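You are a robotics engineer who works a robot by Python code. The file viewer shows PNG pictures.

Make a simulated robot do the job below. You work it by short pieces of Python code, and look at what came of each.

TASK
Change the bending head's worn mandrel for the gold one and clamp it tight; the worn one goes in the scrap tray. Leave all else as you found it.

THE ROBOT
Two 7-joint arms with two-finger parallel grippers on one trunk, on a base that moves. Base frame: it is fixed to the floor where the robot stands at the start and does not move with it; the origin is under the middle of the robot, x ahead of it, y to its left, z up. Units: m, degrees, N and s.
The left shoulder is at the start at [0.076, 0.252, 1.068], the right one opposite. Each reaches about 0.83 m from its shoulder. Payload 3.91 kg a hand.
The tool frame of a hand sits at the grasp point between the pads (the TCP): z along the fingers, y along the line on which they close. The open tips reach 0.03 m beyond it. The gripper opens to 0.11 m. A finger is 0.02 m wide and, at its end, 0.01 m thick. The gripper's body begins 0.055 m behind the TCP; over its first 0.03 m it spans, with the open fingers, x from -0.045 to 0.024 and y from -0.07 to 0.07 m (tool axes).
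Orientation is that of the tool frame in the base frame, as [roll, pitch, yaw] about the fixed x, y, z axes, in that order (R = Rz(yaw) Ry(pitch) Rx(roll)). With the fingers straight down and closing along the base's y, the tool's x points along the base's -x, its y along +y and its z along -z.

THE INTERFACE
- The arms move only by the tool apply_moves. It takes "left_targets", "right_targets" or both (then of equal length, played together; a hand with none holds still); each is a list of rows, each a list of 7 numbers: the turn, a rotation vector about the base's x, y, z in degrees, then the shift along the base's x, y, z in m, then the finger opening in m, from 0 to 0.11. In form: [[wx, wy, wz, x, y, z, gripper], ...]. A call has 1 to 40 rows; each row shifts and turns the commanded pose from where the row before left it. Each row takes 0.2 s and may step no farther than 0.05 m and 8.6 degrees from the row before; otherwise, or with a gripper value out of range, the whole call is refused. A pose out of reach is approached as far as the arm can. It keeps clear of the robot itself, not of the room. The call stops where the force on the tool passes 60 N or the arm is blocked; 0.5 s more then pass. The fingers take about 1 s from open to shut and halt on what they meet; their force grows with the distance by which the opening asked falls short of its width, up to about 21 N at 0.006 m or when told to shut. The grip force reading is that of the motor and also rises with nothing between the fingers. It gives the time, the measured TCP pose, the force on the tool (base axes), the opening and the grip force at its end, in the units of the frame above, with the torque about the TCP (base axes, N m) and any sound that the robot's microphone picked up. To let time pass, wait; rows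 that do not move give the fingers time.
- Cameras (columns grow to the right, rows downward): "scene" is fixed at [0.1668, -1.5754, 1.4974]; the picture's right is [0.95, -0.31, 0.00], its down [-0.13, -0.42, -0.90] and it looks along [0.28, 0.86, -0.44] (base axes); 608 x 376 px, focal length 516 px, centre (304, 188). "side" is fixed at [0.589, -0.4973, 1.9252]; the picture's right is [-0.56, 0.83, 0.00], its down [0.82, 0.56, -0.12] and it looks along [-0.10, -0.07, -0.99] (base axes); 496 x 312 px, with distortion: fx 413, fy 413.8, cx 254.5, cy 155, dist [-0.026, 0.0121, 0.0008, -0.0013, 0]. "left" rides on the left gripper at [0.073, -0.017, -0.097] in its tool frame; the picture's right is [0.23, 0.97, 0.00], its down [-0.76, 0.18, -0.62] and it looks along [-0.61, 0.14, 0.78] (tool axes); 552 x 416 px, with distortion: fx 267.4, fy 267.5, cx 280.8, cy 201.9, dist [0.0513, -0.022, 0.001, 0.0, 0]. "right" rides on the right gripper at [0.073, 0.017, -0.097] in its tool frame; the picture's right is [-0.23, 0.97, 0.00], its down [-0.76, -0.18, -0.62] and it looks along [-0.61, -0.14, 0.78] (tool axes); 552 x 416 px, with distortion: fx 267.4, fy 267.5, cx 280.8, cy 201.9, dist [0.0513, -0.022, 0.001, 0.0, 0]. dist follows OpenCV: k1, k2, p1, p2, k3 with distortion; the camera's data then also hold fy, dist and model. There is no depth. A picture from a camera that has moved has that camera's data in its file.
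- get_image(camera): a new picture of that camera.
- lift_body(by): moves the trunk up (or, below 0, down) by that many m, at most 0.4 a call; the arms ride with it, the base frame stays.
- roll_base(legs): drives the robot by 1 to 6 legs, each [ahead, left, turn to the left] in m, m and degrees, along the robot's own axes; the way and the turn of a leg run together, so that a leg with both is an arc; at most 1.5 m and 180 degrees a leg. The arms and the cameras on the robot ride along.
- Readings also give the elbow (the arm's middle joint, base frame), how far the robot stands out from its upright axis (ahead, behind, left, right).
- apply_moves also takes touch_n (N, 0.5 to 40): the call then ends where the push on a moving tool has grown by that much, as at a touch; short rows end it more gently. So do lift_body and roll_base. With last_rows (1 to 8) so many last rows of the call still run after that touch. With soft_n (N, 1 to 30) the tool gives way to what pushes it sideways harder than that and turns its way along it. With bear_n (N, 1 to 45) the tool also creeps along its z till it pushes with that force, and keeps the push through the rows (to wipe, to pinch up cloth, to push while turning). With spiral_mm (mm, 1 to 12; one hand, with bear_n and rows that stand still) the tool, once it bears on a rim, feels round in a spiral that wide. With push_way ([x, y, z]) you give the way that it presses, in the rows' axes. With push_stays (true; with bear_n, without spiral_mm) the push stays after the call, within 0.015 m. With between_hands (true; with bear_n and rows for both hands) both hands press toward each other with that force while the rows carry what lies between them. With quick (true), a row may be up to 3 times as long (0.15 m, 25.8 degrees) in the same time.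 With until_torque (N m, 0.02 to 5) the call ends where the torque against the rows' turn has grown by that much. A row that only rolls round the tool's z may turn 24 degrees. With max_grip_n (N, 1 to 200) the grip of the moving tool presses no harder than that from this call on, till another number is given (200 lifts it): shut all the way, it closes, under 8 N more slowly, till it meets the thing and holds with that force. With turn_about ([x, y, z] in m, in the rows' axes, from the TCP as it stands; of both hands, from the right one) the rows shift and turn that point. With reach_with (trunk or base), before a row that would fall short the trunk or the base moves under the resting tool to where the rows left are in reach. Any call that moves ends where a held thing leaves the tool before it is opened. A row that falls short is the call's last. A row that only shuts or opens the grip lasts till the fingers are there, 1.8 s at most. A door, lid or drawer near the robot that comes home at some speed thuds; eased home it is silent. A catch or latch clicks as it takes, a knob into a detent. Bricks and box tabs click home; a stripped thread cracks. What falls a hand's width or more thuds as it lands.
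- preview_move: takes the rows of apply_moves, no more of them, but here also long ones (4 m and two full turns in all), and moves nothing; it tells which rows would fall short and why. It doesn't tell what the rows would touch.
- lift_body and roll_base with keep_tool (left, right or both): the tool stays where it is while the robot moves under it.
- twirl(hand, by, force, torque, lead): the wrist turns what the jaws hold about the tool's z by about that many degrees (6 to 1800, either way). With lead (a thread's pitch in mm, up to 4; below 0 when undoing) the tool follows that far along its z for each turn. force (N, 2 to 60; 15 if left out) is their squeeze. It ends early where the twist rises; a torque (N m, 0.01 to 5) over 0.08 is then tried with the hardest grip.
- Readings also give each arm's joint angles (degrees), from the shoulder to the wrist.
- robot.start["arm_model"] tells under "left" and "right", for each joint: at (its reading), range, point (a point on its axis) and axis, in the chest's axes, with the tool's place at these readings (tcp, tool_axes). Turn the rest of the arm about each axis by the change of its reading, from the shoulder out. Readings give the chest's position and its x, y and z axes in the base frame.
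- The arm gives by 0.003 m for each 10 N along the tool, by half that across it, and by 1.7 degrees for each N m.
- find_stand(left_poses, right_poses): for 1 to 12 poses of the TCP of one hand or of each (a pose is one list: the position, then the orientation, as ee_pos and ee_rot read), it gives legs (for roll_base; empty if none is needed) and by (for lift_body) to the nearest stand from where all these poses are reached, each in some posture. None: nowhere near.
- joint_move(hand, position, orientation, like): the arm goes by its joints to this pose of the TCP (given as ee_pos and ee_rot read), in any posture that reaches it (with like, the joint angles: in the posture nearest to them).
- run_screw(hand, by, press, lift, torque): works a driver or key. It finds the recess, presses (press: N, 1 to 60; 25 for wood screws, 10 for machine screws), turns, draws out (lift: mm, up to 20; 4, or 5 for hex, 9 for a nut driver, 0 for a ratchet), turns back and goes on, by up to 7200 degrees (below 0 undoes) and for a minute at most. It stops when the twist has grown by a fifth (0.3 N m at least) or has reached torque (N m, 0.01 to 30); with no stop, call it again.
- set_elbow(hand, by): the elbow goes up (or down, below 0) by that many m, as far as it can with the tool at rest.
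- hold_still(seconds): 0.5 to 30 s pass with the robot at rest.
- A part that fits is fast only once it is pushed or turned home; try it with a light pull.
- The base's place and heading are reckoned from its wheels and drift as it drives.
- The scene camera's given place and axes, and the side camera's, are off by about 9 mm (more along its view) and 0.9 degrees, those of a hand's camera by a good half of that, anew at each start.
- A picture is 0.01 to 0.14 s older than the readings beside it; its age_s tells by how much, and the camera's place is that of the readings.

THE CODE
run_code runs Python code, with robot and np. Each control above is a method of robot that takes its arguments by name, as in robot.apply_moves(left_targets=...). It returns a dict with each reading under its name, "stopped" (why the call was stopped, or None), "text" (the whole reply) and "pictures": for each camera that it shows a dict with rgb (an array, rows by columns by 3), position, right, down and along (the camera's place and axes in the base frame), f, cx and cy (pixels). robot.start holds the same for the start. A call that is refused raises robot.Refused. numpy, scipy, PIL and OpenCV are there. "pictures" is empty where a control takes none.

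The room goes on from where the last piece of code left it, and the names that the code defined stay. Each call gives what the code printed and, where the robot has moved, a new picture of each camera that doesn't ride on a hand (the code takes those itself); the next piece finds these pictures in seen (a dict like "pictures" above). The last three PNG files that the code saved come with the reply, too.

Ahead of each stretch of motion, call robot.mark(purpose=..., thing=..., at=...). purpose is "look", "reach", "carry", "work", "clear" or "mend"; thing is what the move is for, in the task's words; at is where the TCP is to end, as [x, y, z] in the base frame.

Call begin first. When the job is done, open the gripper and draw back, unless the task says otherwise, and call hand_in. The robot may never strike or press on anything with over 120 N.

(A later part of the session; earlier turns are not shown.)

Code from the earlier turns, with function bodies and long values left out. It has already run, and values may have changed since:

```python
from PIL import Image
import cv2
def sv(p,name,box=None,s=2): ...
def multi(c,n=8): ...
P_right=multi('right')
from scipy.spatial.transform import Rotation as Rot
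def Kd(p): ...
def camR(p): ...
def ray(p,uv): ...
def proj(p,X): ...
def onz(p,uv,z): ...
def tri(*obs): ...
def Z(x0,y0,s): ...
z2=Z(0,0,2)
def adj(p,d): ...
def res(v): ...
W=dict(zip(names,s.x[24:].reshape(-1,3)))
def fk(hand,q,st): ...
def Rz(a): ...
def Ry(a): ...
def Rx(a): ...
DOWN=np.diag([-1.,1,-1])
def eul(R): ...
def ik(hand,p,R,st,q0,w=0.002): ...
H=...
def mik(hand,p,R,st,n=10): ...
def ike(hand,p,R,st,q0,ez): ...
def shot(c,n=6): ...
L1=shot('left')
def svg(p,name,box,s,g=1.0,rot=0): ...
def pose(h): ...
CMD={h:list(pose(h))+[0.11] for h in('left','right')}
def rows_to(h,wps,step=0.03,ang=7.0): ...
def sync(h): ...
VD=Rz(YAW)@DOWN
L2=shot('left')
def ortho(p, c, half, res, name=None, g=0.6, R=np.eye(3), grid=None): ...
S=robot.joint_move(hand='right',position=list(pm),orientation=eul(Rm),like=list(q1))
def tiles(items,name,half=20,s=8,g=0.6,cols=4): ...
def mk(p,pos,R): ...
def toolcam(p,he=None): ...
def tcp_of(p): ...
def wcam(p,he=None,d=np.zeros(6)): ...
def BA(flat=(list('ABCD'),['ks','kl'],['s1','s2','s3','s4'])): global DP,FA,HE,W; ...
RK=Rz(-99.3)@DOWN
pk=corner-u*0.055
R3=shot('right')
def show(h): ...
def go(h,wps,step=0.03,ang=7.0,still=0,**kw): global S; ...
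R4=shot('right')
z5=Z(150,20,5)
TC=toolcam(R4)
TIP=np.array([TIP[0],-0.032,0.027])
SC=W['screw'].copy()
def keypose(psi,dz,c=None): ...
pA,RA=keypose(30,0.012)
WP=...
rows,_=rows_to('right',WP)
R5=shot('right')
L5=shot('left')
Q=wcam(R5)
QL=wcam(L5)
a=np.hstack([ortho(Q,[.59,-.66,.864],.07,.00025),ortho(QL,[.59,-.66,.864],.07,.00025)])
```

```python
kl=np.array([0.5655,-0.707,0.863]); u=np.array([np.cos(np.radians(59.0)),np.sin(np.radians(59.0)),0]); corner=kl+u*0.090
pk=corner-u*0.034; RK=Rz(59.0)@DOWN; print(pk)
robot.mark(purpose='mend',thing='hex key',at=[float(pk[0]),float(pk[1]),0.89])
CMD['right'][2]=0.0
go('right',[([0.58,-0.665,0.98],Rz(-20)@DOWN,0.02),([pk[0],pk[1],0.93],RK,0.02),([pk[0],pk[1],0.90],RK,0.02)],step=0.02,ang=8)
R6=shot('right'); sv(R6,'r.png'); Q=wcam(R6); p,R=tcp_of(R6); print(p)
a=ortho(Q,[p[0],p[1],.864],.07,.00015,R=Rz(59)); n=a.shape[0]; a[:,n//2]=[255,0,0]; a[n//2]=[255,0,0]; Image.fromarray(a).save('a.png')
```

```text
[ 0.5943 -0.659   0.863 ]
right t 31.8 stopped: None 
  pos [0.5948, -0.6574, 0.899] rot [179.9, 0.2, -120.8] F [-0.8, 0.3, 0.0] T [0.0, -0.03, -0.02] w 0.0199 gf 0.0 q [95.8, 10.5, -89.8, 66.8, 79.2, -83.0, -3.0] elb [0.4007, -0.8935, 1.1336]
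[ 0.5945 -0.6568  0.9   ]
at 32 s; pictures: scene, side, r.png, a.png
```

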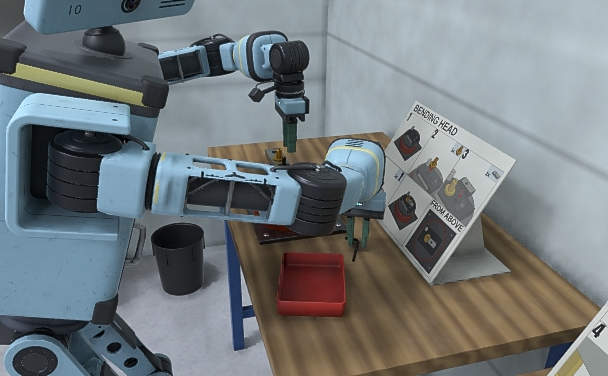

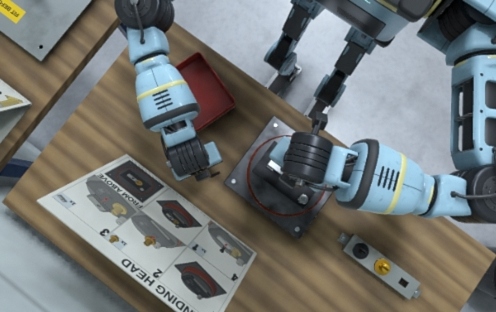

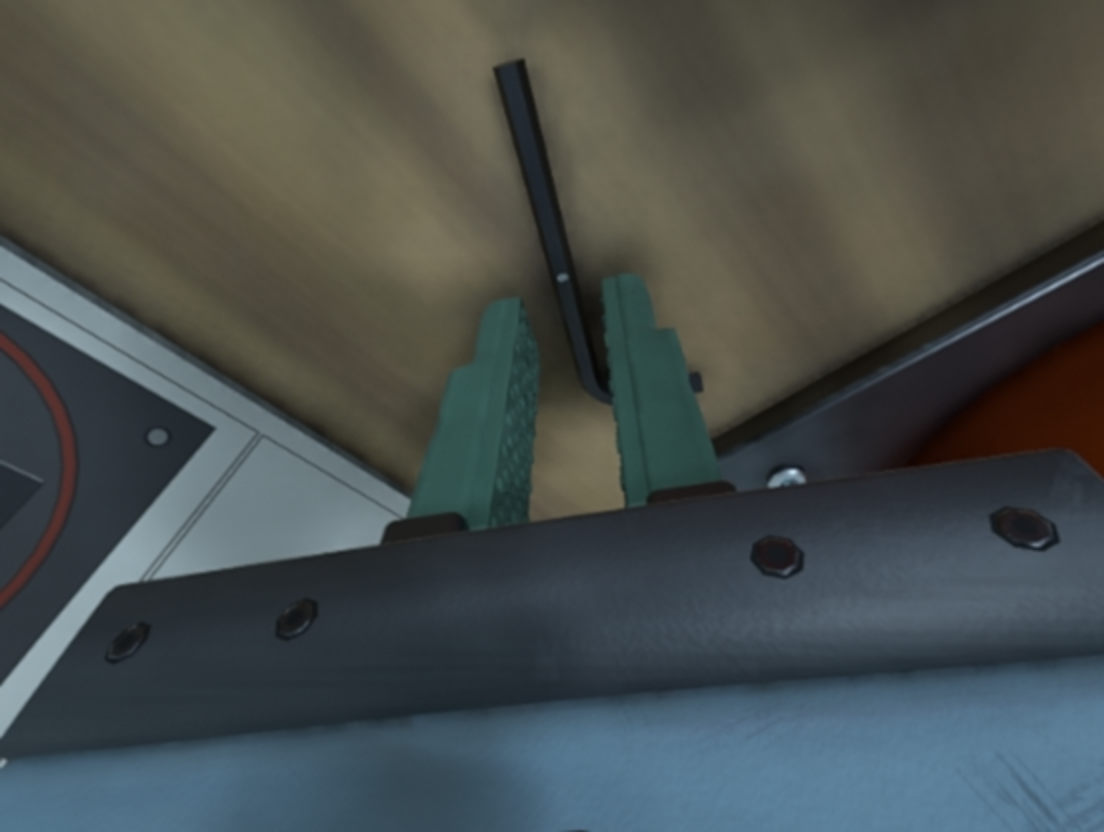

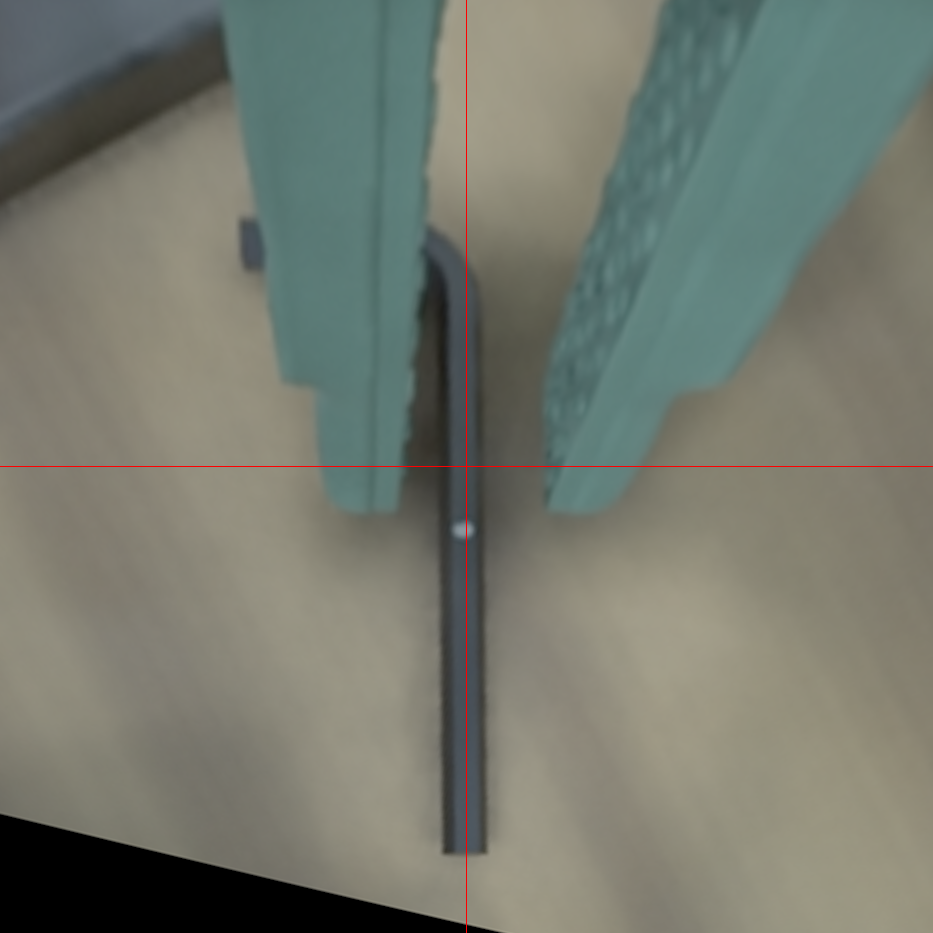

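```python
p=CMD['right'][0]+Rz(59)@[0,0.0004,0]
go('right',[([p[0],p[1],0.884],None,0.02)],step=0.0015,touch_n=3.0)
go('right',[(CMD['right'][0]-[0,0,0.0006],None,0.02)],still=2)
go('right',[(None,None,0.0)],still=2,max_grip_n=6)
Ra=shot('right')
go('right',[(CMD['right'][0]+[0,0,0.006],None,0.0)],step=0.003)
Rb=shot('right')
S=robot.hold_still(seconds=2.5); show('right'); Rc=shot('right')
def sbs(ps,box,s,name,g=0.6):
    T=[]
    for p in ps:
        a=np.asarray(p['rgb'],float)[box[1]:box[3],box[0]:box[2]]
        T.append(np.clip(cv2.resize(255*(np.clip(a,0,255)/255)**g,None,fx=s,fy=s,interpolation=cv2.INTER_CUBIC),0,255).astype(np.uint8))
    Image.fromarray(np.hstack(T)).save(name)
sbs([Ra,Rb,Rc],(235,15,365,225),4,'a.png')
```

```text
right t 34.0 stopped: stopped in row 9 (right hand): the force on the tool changed by as much as was asked; the commanded pose now lies on the row's line, as far along as the tool got 
  pos [0.5927, -0.6585, 0.8902] rot [179.9, 0.2, -120.8] F [0.5, -0.7, -0.4] T [0.02, 0.02, 0.0] w 0.0199 gf 0.1 q [94.9, 10.6, -90.0, 66.5, 78.6, -82.3, -3.1] elb [0.3989, -0.8927, 1.1303]
right t 34.7 stopped: None 
  pos [0.5928, -0.6585, 0.8902] rot [179.8, 0.2, -120.8] F [0.0, -0.2, -0.1] T [-0.03, -0.02, 0.0] w 0.0199 gf 0.1 q [94.9, 10.6, -90.0, 66.5, 78.6, -82.3, -3.1] elb [0.3995, -0.891, 1.1283]
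   {'left_mean force': [0.24, -0.21, 0.03], 'right_mean force': [-0.02, -0.33, 0.19]}
right t 36.3 stopped: None 
  pos [0.5929, -0.6587, 0.8903] rot [179.9, 0.1, -120.8] F [0.2, -0.4, 0.0] T [-0.02, 0.01, 0.01] w 0.007 gf 3.6 q [94.9, 10.6, -89.9, 66.6, 78.5, -82.4, -3.0] elb [0.3997, -0.897, 1.1318]
   {'left_mean force': [0.09, 0.1, -0.16], 'right_mean force': [-0.14, -0.2, 0.54]}
right t 37.0 stopped: None 
  pos [0.5933, -0.6591, 0.8963] rot [179.9, 0.1, -120.8] F [1.2, 0.5, -1.0] T [-0.02, 0.04, -0.02] w 0.007 gf 3.9 q [95.3, 10.8, -89.7, 67.1, 78.7, -82.9, -2.9] elb [0.402, -0.8954, 1.1285]
right t 39.5 stopped: None 
  pos [0.5933, -0.6589, 0.896] rot [179.9, 0.1, -120.8] F [1.2, 0.6, -0.2] T [0.04, -0.01, -0.04] w 0.007 gf 4.1 q [95.3, 10.8, -89.7, 67.0, 78.7, -82.9, -2.9] elb [0.402, -0.8954, 1.1285]
   {'left_mean force': [-0.03, 0.01, -0.06], 'right_mean force': [0.08, 0.06, -0.23]}
at 40 s; pictures: scene, side, a.png
```

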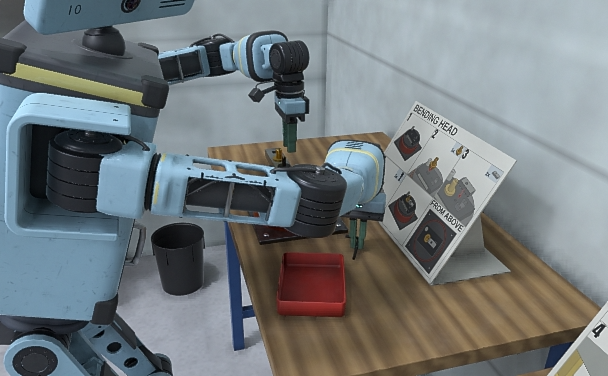

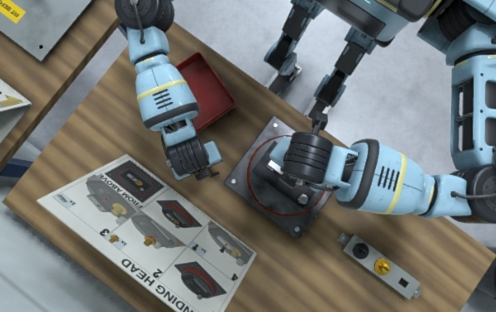

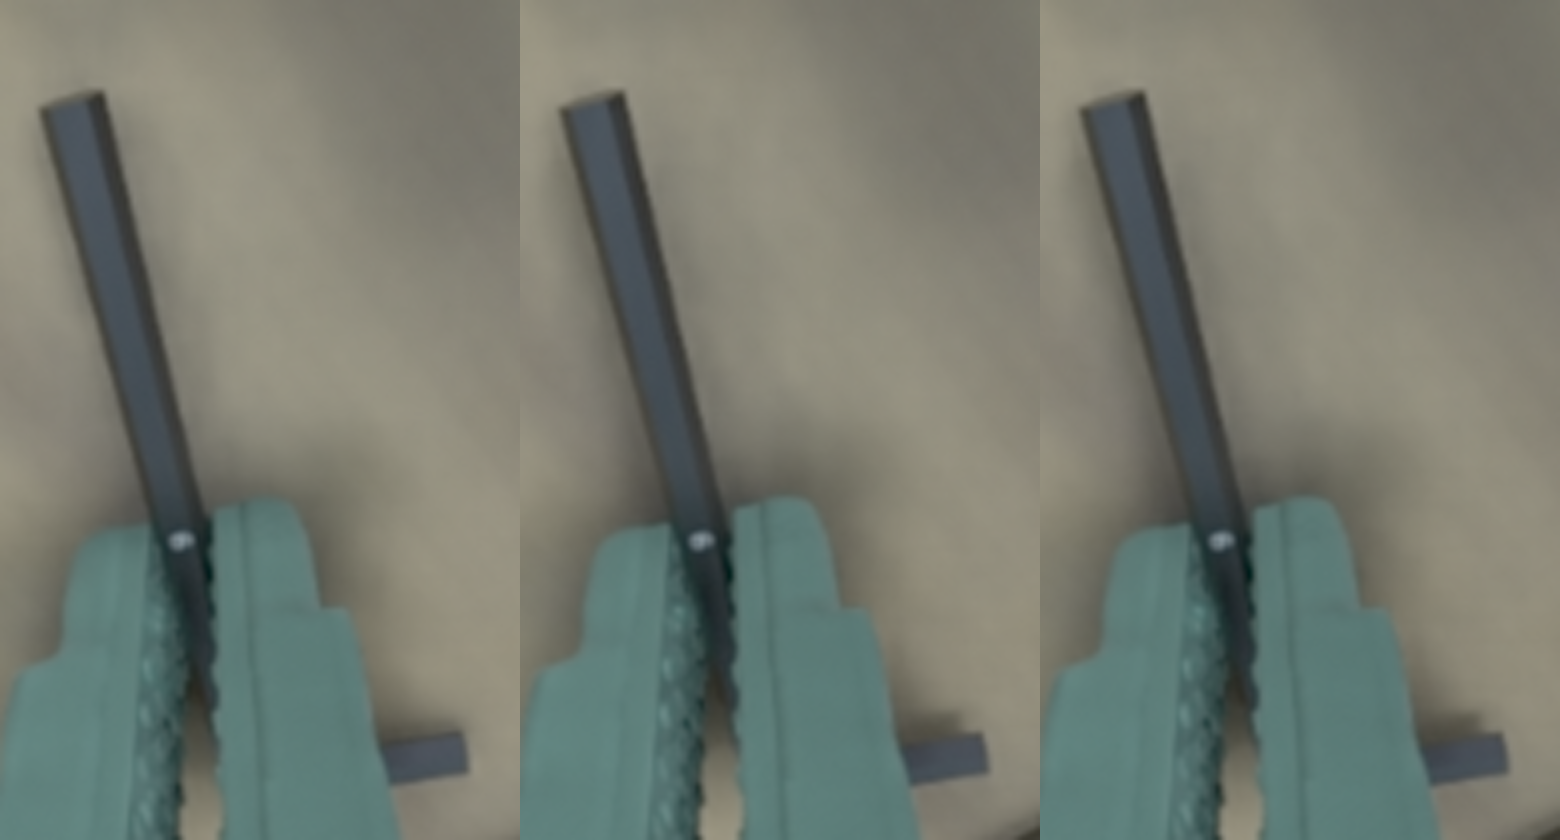

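```python
Q1=wcam(L1,d=DP[4]);Q2=wcam(L2,d=DP[5]);QR=wcam(P_right,d=DP[2]); QR['position']=QR['position']+[.0009,.0012,0]
for a,b,c in [((793,87),(366,36),(409,424)),((1072,174),(779,141),(620,396)),((718,268),(366,277),(447,511))]:
    print(tri((Q1,z2(*a)),(Q2,z2(*b)),(QR,z2(*c))))
def gridded(Q,c,half,res,step=.01,R=np.eye(3),g=0.55,circ=()):
    a=ortho(Q,c,half,res,R=R,g=g).copy(); n=a.shape[0]; b=a.copy()
    for k in range(-int(half/step),int(half/step)+1):
        i=int(round(n/2+k*step/res)); col=(255,0,0) if k==0 else ((255,255,0) if k%5==0 else (0,255,255))
        cv2.line(b,(i,0),(i,n),col,1); cv2.line(b,(0,i),(n,i),col,1)
    for r in circ: cv2.circle(b,(n//2,n//2),int(round(r/res)),(0,255,0),1)
    return cv2.addWeighted(a,.7,b,.3,0)
HC=(W['A']+W['B']+W['C']+W['D'])/4; print(HC); HR=Rz(-2.2)
for nm,Q in(('a',Q1),('b',QR)):
    Image.fromarray(gridded(Q,[HC[0],HC[1],.932],.11,.0002,R=HR,circ=[.088])).save(nm+'.png')
```

```text
(array([ 0.4497, -0.5399,  0.9431]), [array([0.3, 2.4]), array([ 0.3, -0.2]), array([-1.2, -0.9])])
(array([ 0.4534, -0.3899,  0.9514]), [array([ 0.9, -0.1]), array([-1.3,  0.6]), array([ 0.1, -0.3])])
(array([ 0.5376, -0.5422,  0.9503]), [array([-0. ,  0.1]), array([ 0.1, -0.1]), array([-0.1,  0. ])])
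[ 0.4954 -0.4655  0.8765]
at 40 s; pictures: a.png, b.png
```

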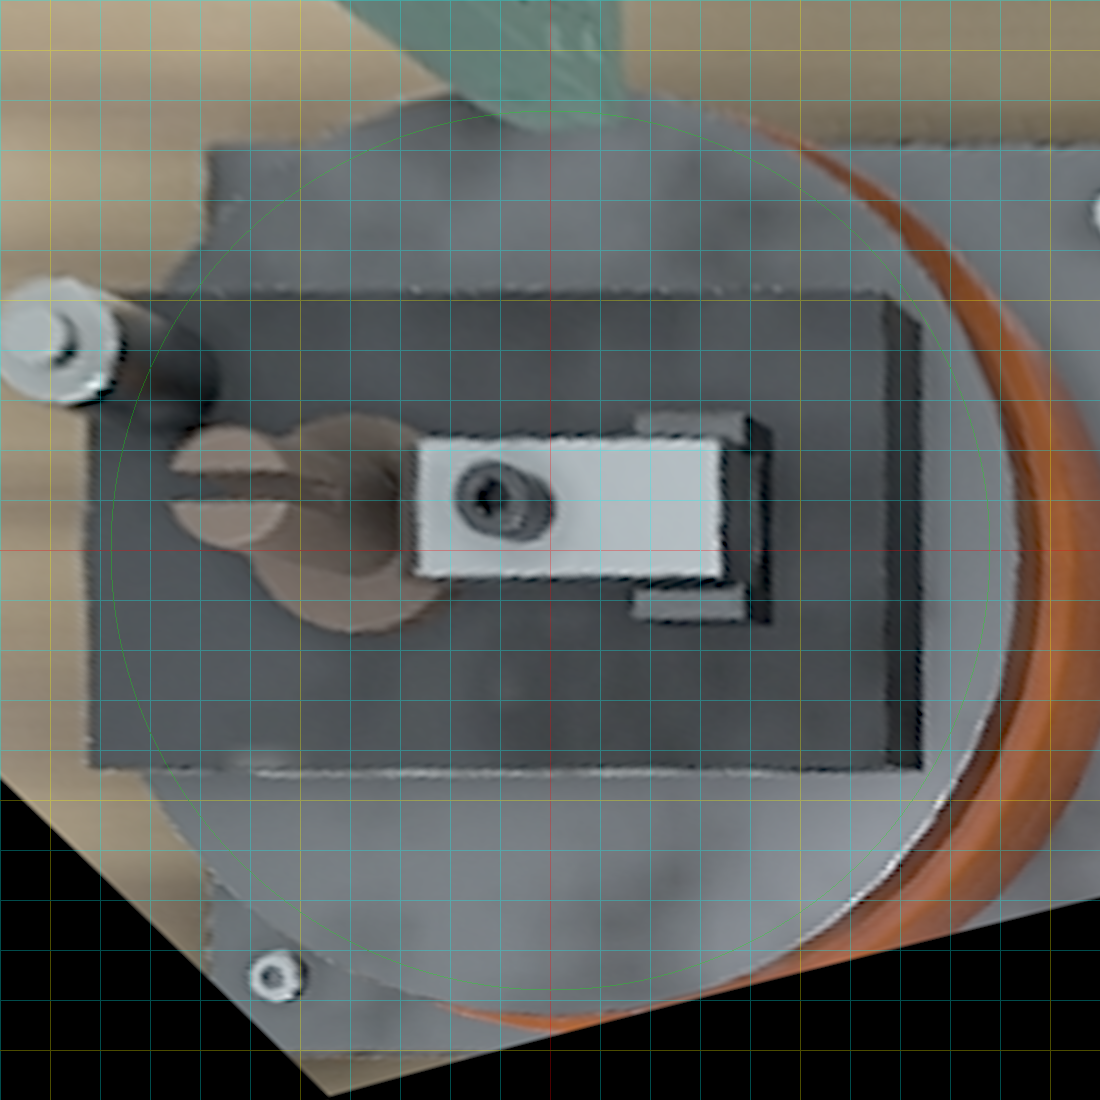

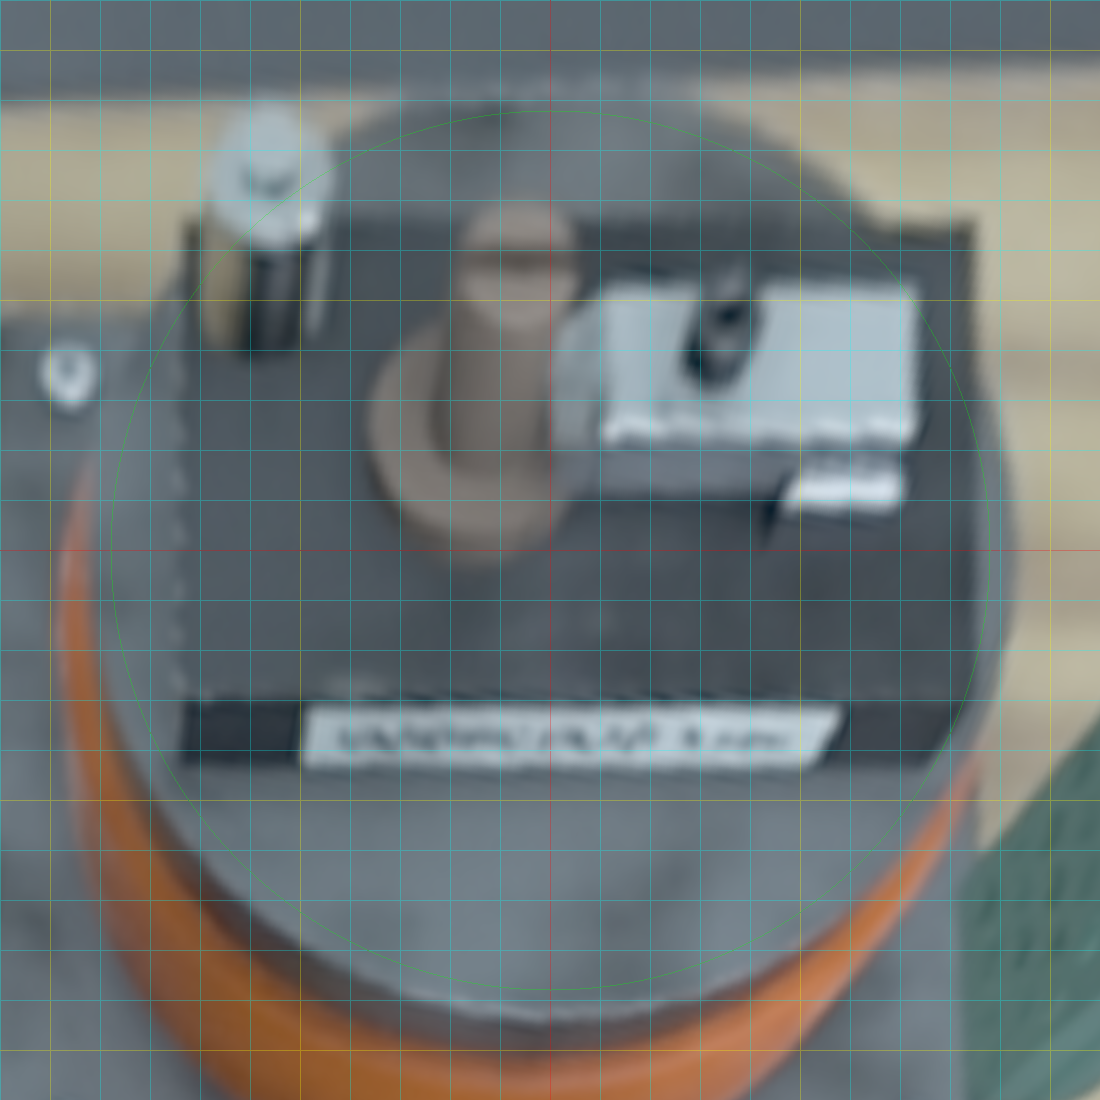

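```python
def go2(wl,wr,step=0.03,ang=7.0,preview=False,lead=0,**kw):
    global S
    rl,el=rows_to('left',wl,step,ang); rr,er=rows_to('right',wr,step,ang)
    if lead>0: rr=[[0,0,0,0,0,0,CMD['right'][2]]]*lead+rr
    if lead<0: rl=[[0,0,0,0,0,0,CMD['left'][2]]]*(-lead)+rl
    n=max(len(rl),len(rr)); rl+=[[0,0,0,0,0,0,el[2]]]*(n-len(rl)); rr+=[[0,0,0,0,0,0,er[2]]]*(n-len(rr))
    if preview: print(n,robot.preview_move(left_targets=rl,right_targets=rr)['text']); return
    S=robot.apply_moves(left_targets=rl,right_targets=rr,**kw); CMD['left']=el; CMD['right']=er
    if S['stopped']: sync('left'); sync('right')
    show('left'); show('right')
def hp(x,y,z): return np.r_[(HC+HR@[x,y,0])[:2],z]
TH=55-2.2; u=Rz(TH)[:,0]; vv=Rz(TH)[:,1]; corner=hp(-.0517,-.0145,.935); ps=corner-u*0.032; RS=Rz(TH)@DOWN; print(ps)
p=CMD['right'][0]
wl=[([0.50,-0.30,1.075],VD,0.03)]
wr=[([p[0]-.01,p[1],0.93],None,0),([0.53,-0.64,0.975],RS,0),([0.44,-0.59,0.98],RS,0),([0.418,-0.54,0.978],RS,0),([ps[0],ps[1],0.970],RS,0)]
go2(wl,wr,step=0.02,preview=True)
robot.mark(purpose='mend',thing='hex key',at=[float(ps[0]),float(ps[1]),0.962])
go2(wl,wr,step=0.02)
R7=shot('right'); sv(R7,'r.png'); L7=shot('left'); sv(L7,'l.png')
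Image.fromarray(gridded(wcam(R7),[HC[0],HC[1],.932],.13,.00025,R=HR,circ=[.093])).save('a.png')
```

```text
[ 0.4239 -0.5035  0.935 ]
17 every row is in reach
left t 43.4 stopped: None 
  pos [0.4999, -0.2981, 1.0747] rot [-179.8, 0.1, 177.8] F [-0.2, 0.4, 0.4] T [-0.02, 0.0, -0.02] w 0.0303 gf 0.1 q [109.1, 59.1, -80.3, 107.9, 93.4, -99.3, 47.4] elb [0.2826, -0.0856, 1.2123]
right t 43.4 stopped: None 
  pos [0.4234, -0.5021, 0.9696] rot [179.7, 0.0, -127.2] F [1.4, 0.2, -0.2] T [0.0, -0.01, 0.01] w 0.007 gf 4.1 q [98.7, -3.8, -87.6, 88.5, 80.2, -92.6, 38.6] elb [0.4004, -0.8105, 1.1502]
at 43 s; pictures: scene, side, r.png, l.png, a.png
```

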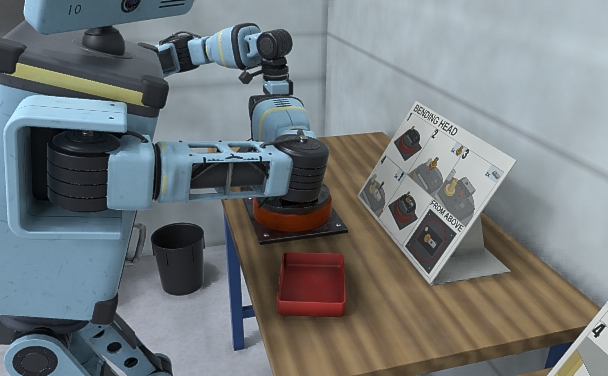

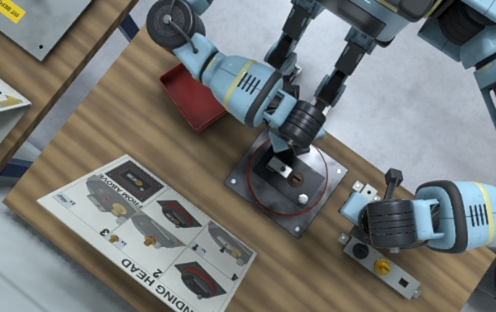

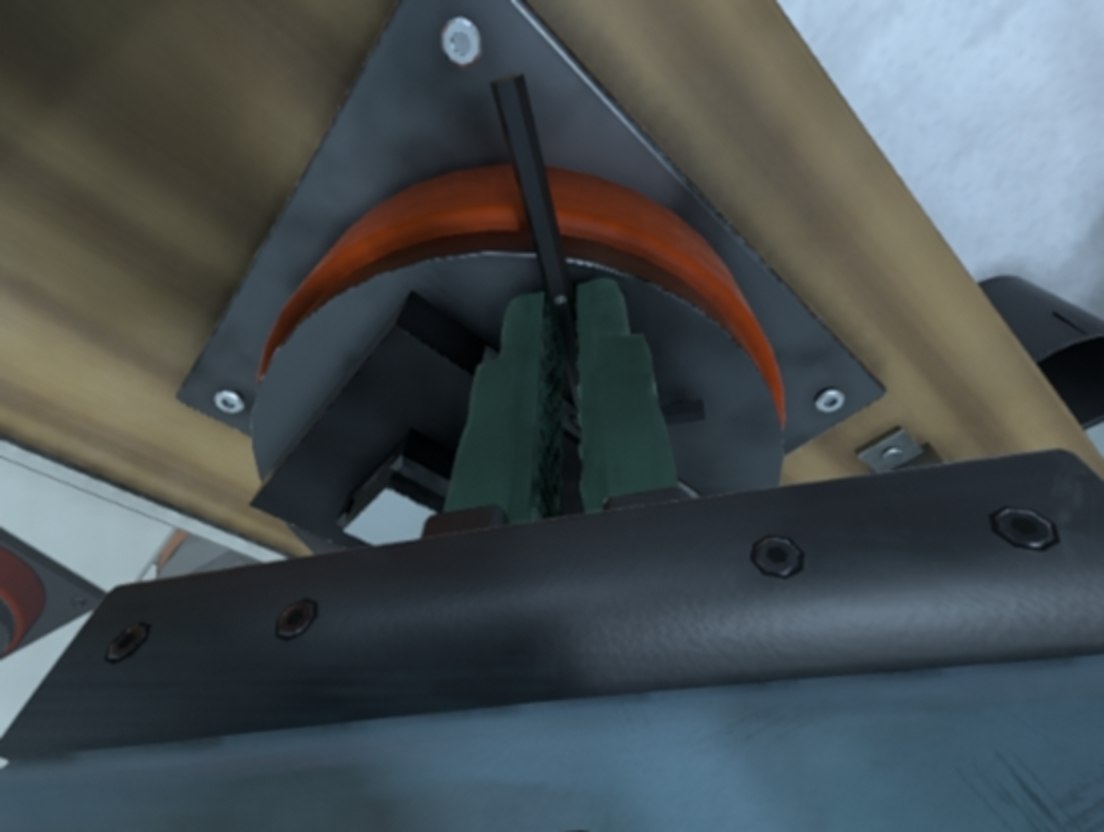

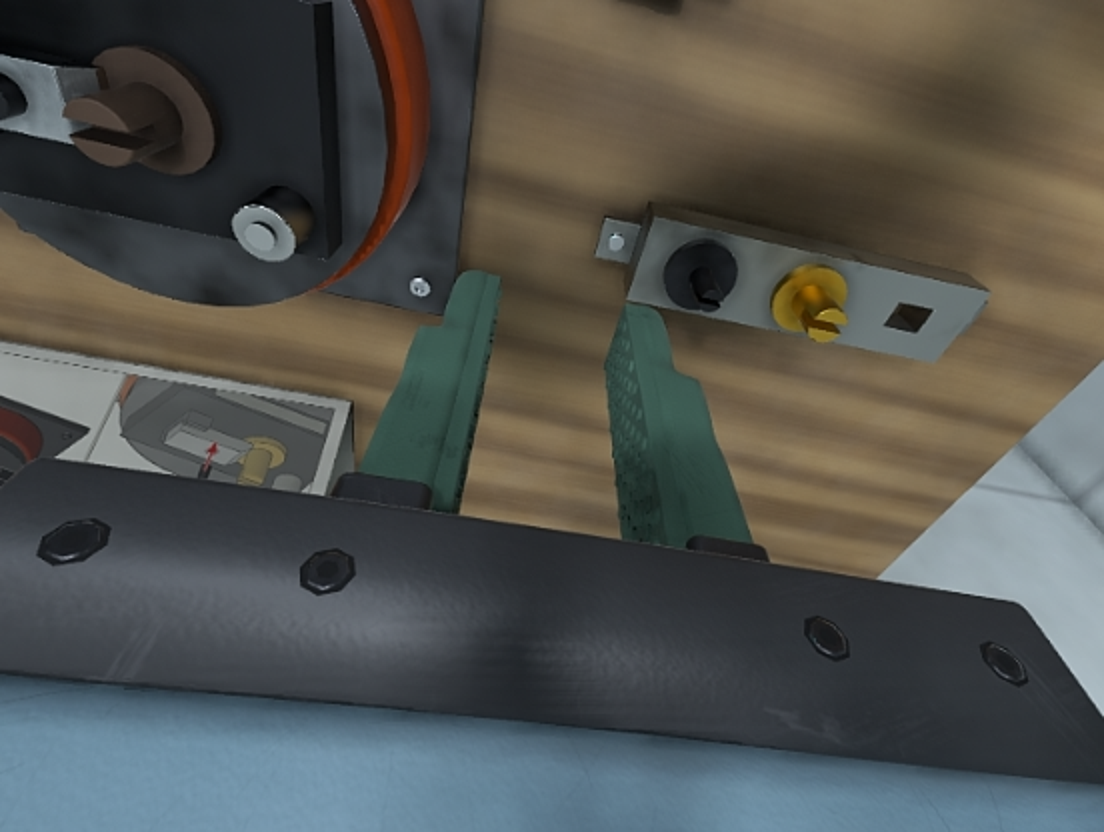

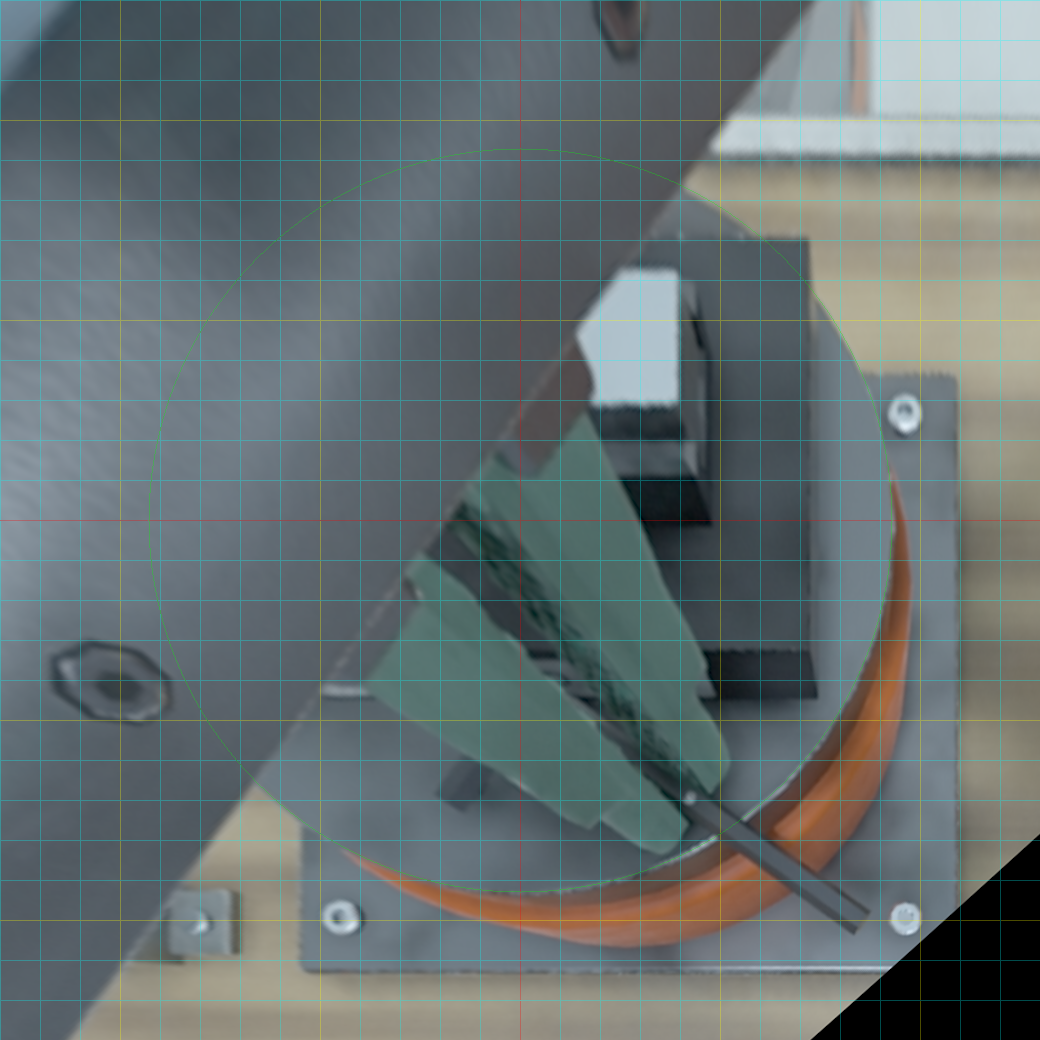

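```python
go('right',[([ps[0],ps[1],0.956],None,0.0)],step=0.0015,touch_n=2.5)
go('right',[(None,None,0.016)],still=1)
R8=shot('right'); sbs([R7,R8],(225,15,375,225),5,'a.png')
Q=wcam(R8); p,R=tcp_of(R8); print(p)
Image.fromarray(gridded(Q,[ps[0],ps[1],CMD['right'][0][2]-.027],.07,.00015,R=Rz(TH))).save('b.png')
```

```text
right t 45.6 stopped: stopped in row 9 (right hand): the force on the tool changed by as much as was asked; the commanded pose now lies on the row's line, as far along as the tool got 
  pos [0.4229, -0.5028, 0.9604] rot [179.8, 0.1, -127.2] F [-0.2, -0.3, 0.6] T [-0.02, 0.01, 0.01] w 0.007 gf 3.6 q [97.9, -3.8, -88.2, 88.5, 79.3, -91.9, 38.5] elb [0.4014, -0.8089, 1.1457]
right t 46.3 stopped: None 
  pos [0.4229, -0.5028, 0.9604] rot [179.8, 0.1, -127.2] F [0.9, 0.3, 0.5] T [0.01, 0.0, 0.03] w 0.0159 gf 0.1 q [97.9, -3.8, -88.2, 88.5, 79.3, -91.9, 38.5] elb [0.4014, -0.8089, 1.1457]
   {'left_mean force': [-0.01, -0.03, -0.09], 'right_mean force': [-0.16, -0.1, 0.11]}
[ 0.4237 -0.5026  0.9612]
at 46 s; pictures: scene, side, a.png, b.png
```

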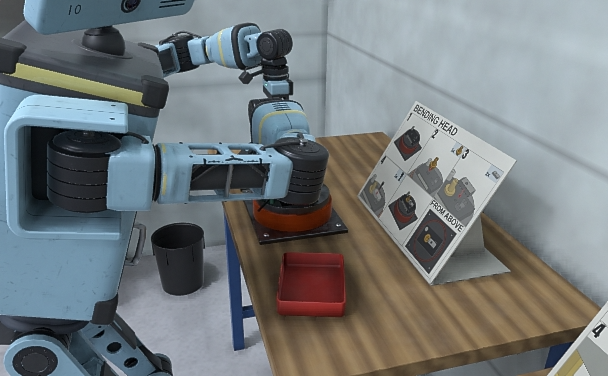

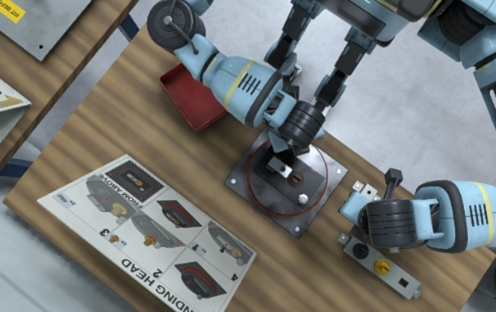

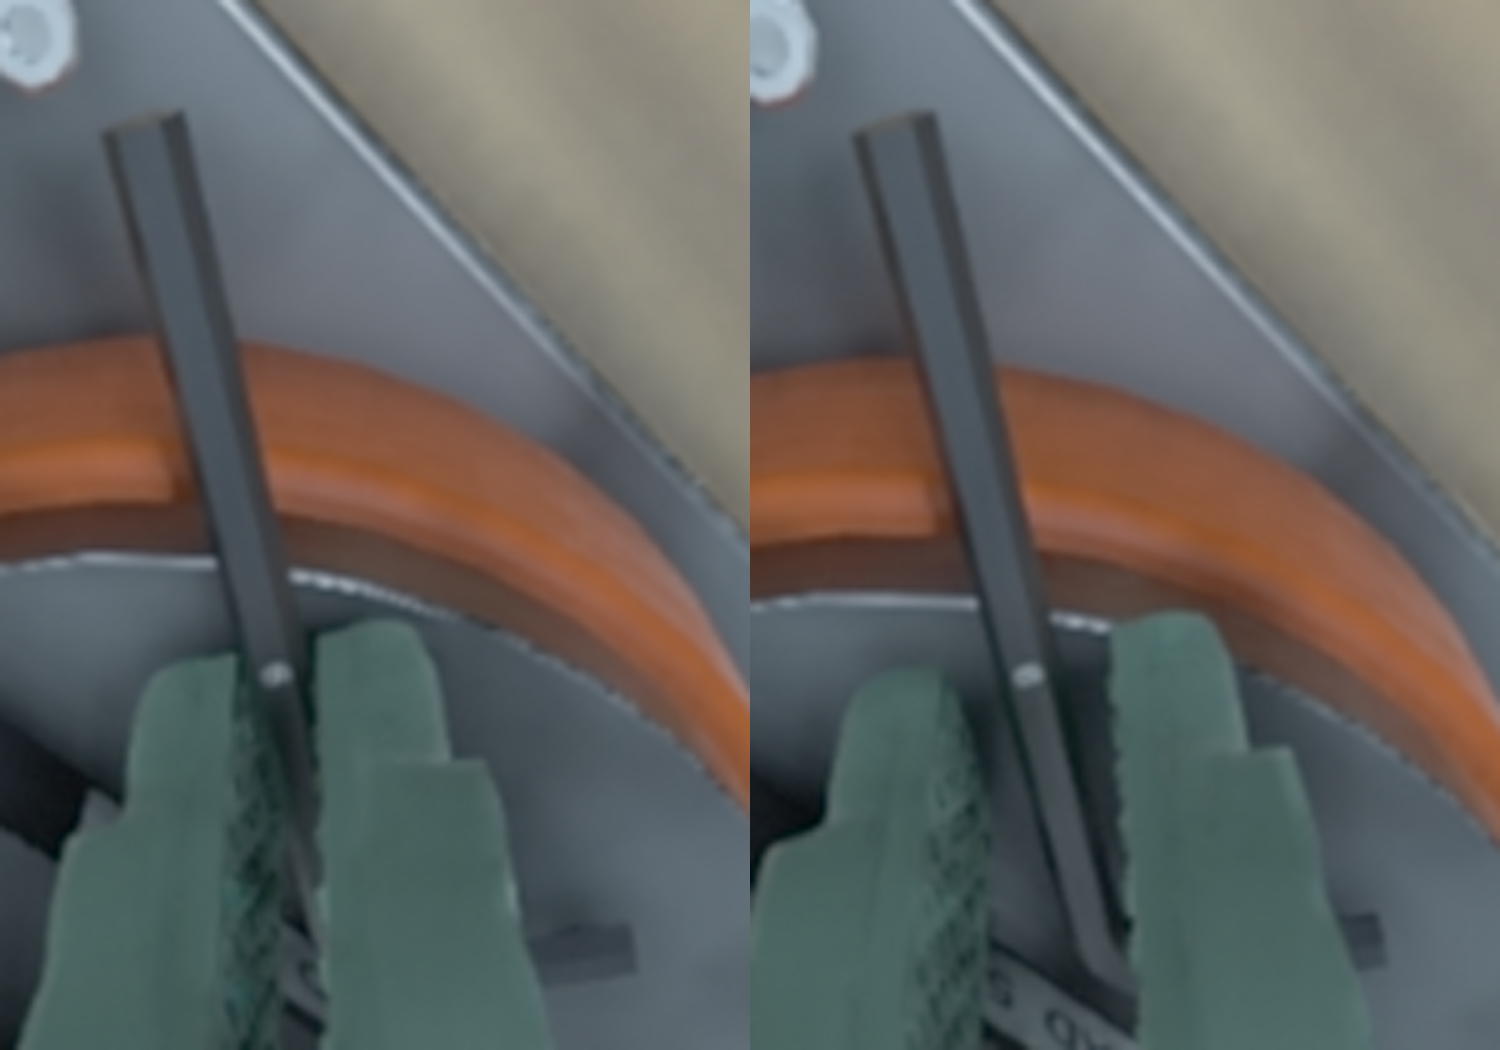

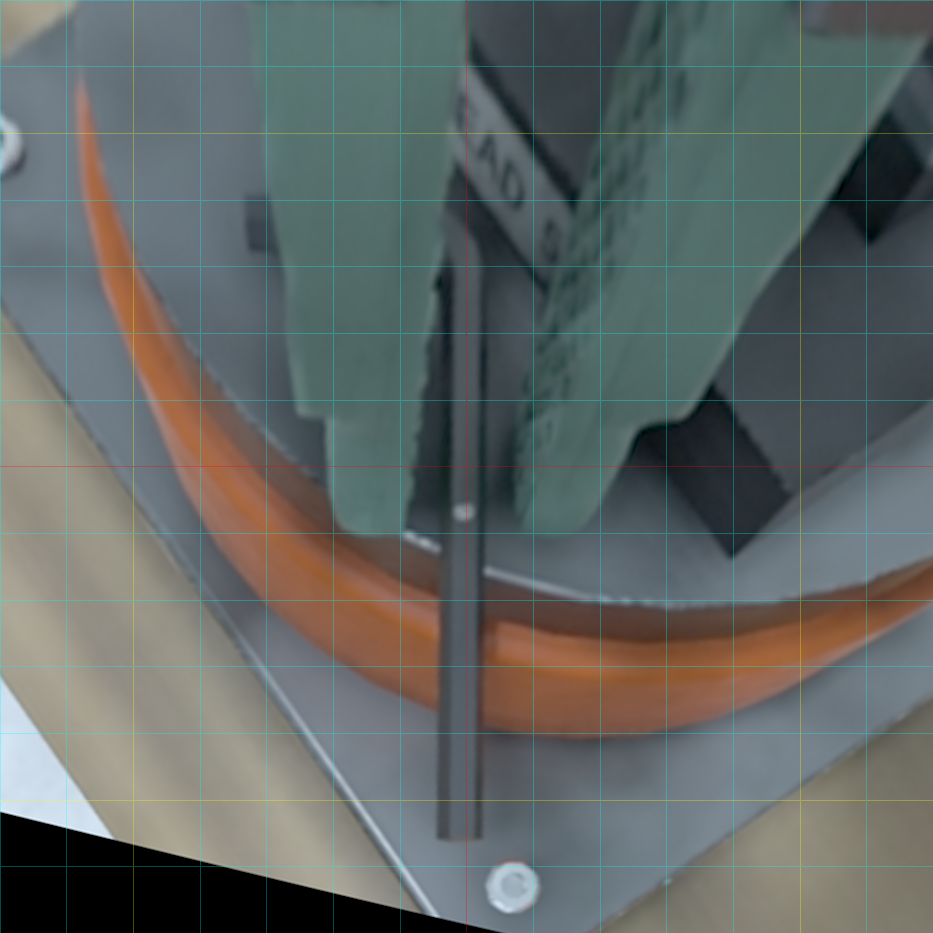

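```python
p=CMD['right'][0].copy(); G=p-u*0.037+[0,0,-0.0268]
def tiltR(a): return Rot.from_rotvec(u*np.radians(a)).as_matrix()@RS
print(tiltR(30)[:,2],vv)
wr=[(p+[0,0,0.0015]-u*0.004,None,0.016),(p-u*0.037+[0,0,0.0015],None,0.016)]
for i in range(1,7):
    R=tiltR(5*i); wr.append((G-R[:,2]*(0.028-0.018*i/6),R,0.016))
robot.mark(purpose='reach',thing='hex key',at=list(map(float,wr[-1][0])))
go('right',wr,step=0.012,touch_n=6)
R9=shot('right'); sv(R9,'r.png'); L9=shot('left')
TC=toolcam(R9); a=np.asarray(Image.open('r.png')).copy()
KM=np.array([[0.021,0,.01],[-.069,0,.01],[-.069,.032*.866,.01+.016]])
for q in proj(TC,KM): cv2.circle(a,tuple(int(x) for x in q*2),3,(255,0,0),1)
Image.fromarray(a).save('r.png')
```

```text
[-0.3983  0.3023 -0.866 ] [-0.7965  0.6046  0.    ]
right t 49.5 stopped: None 
  pos [0.4061, -0.534, 0.9424] rot [149.8, 0.2, -127.2] F [0.1, -0.4, 0.0] T [0.04, 0.01, 0.04] w 0.0159 gf 0.0 q [85.1, 8.9, -78.0, 90.3, 94.0, -84.8, 24.4] elb [0.3841, -0.8835, 1.0776]
at 50 s; pictures: scene, side, r.png
```

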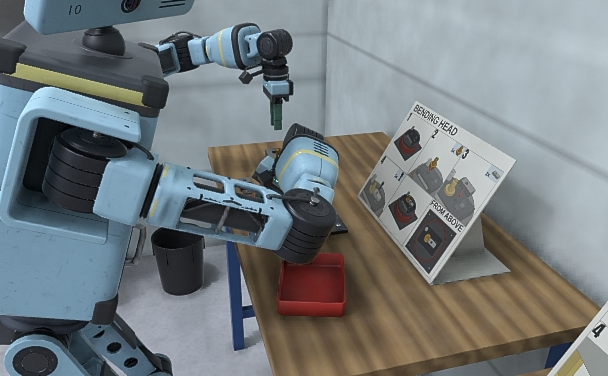

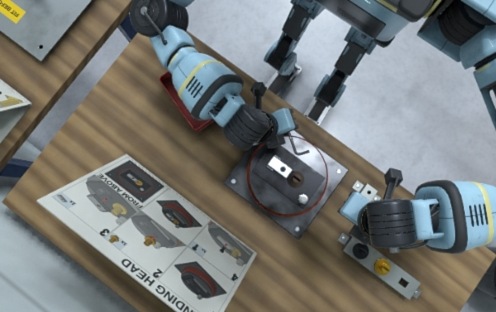

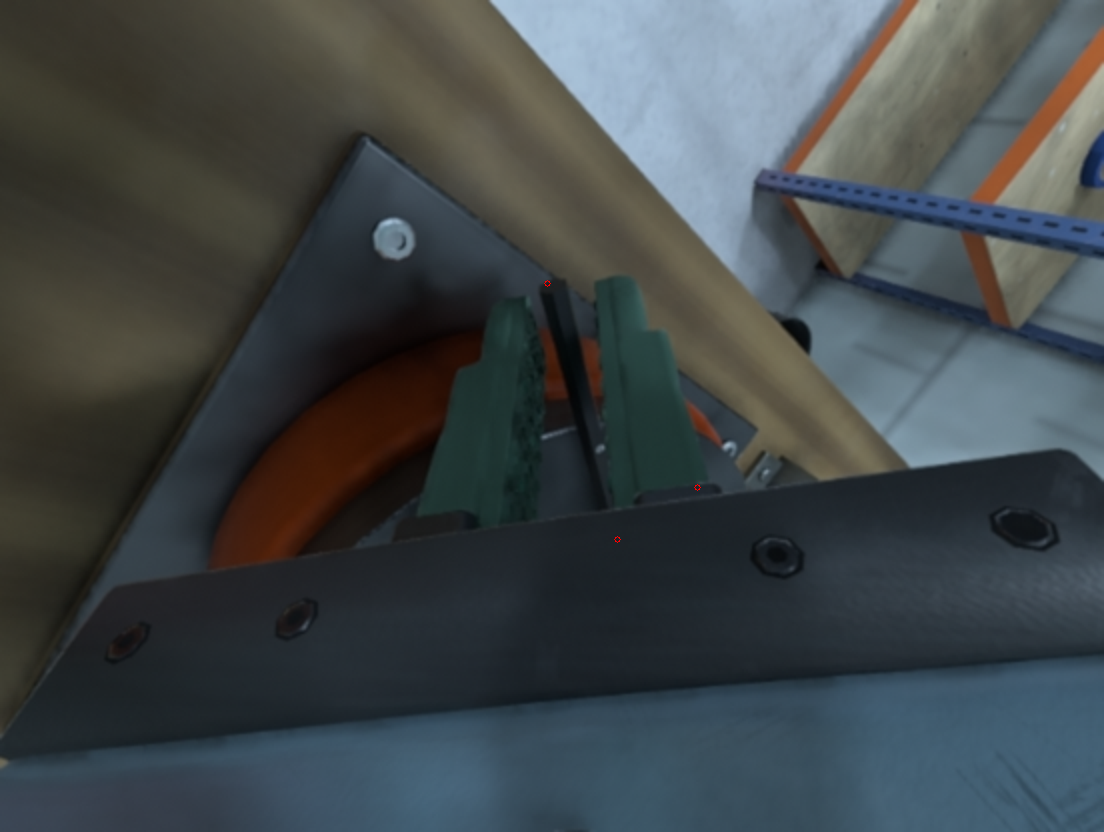

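```python
R=CMD['right'][1]
go('right',[(CMD['right'][0]+R[:,1]*0.001,None,0.012)])
go('right',[(None,None,0.0)],still=2,max_grip_n=200); Ra=shot('right')
GRIP2=(CMD['right'][0].copy(),R.copy())
robot.mark(purpose='carry',thing='hex key',at=[0.52,-0.547,1.02])
go('right',[(CMD['right'][0]+[0,0,0.008],None,0.0)],step=0.004); Rb=shot('right')
sbs([R9,Ra,Rb],(235,120,345,270),4,'a.png')
```

```text
right t 50.2 stopped: None 
  pos [0.4058, -0.534, 0.9423] rot [149.7, 0.1, -127.2] F [-0.3, -0.4, 0.2] T [0.01, 0.01, 0.02] w 0.013 gf 0.1 q [85.1, 8.9, -78.0, 90.3, 94.1, -84.8, 24.4] elb [0.3848, -0.8842, 1.0734]
right t 51.2 stopped: None 
  pos [0.4055, -0.5349, 0.9426] rot [149.7, 0.1, -127.2] F [0.0, -0.6, -0.1] T [-0.01, 0.0, 0.01] w 0.0052 gf 20.3 q [85.1, 8.9, -78.0, 90.3, 94.0, -84.8, 24.5] elb [0.3848, -0.8842, 1.0734]
   {'left_mean force': [0.1, 0.09, 0.05], 'right_mean force': [-0.08, -0.13, -0.1]}
right t 51.9 stopped: None 
  pos [0.4038, -0.5362, 0.9511] rot [149.7, 0.1, -127.2] F [0.4, 0.0, -0.1] T [-0.01, 0.01, 0.01] w 0.0052 gf 20.5 q [85.6, 8.9, -77.4, 91.0, 94.5, -85.3, 25.3] elb [0.3882, -0.8837, 1.081]
at 52 s; pictures: scene, side, a.png
```

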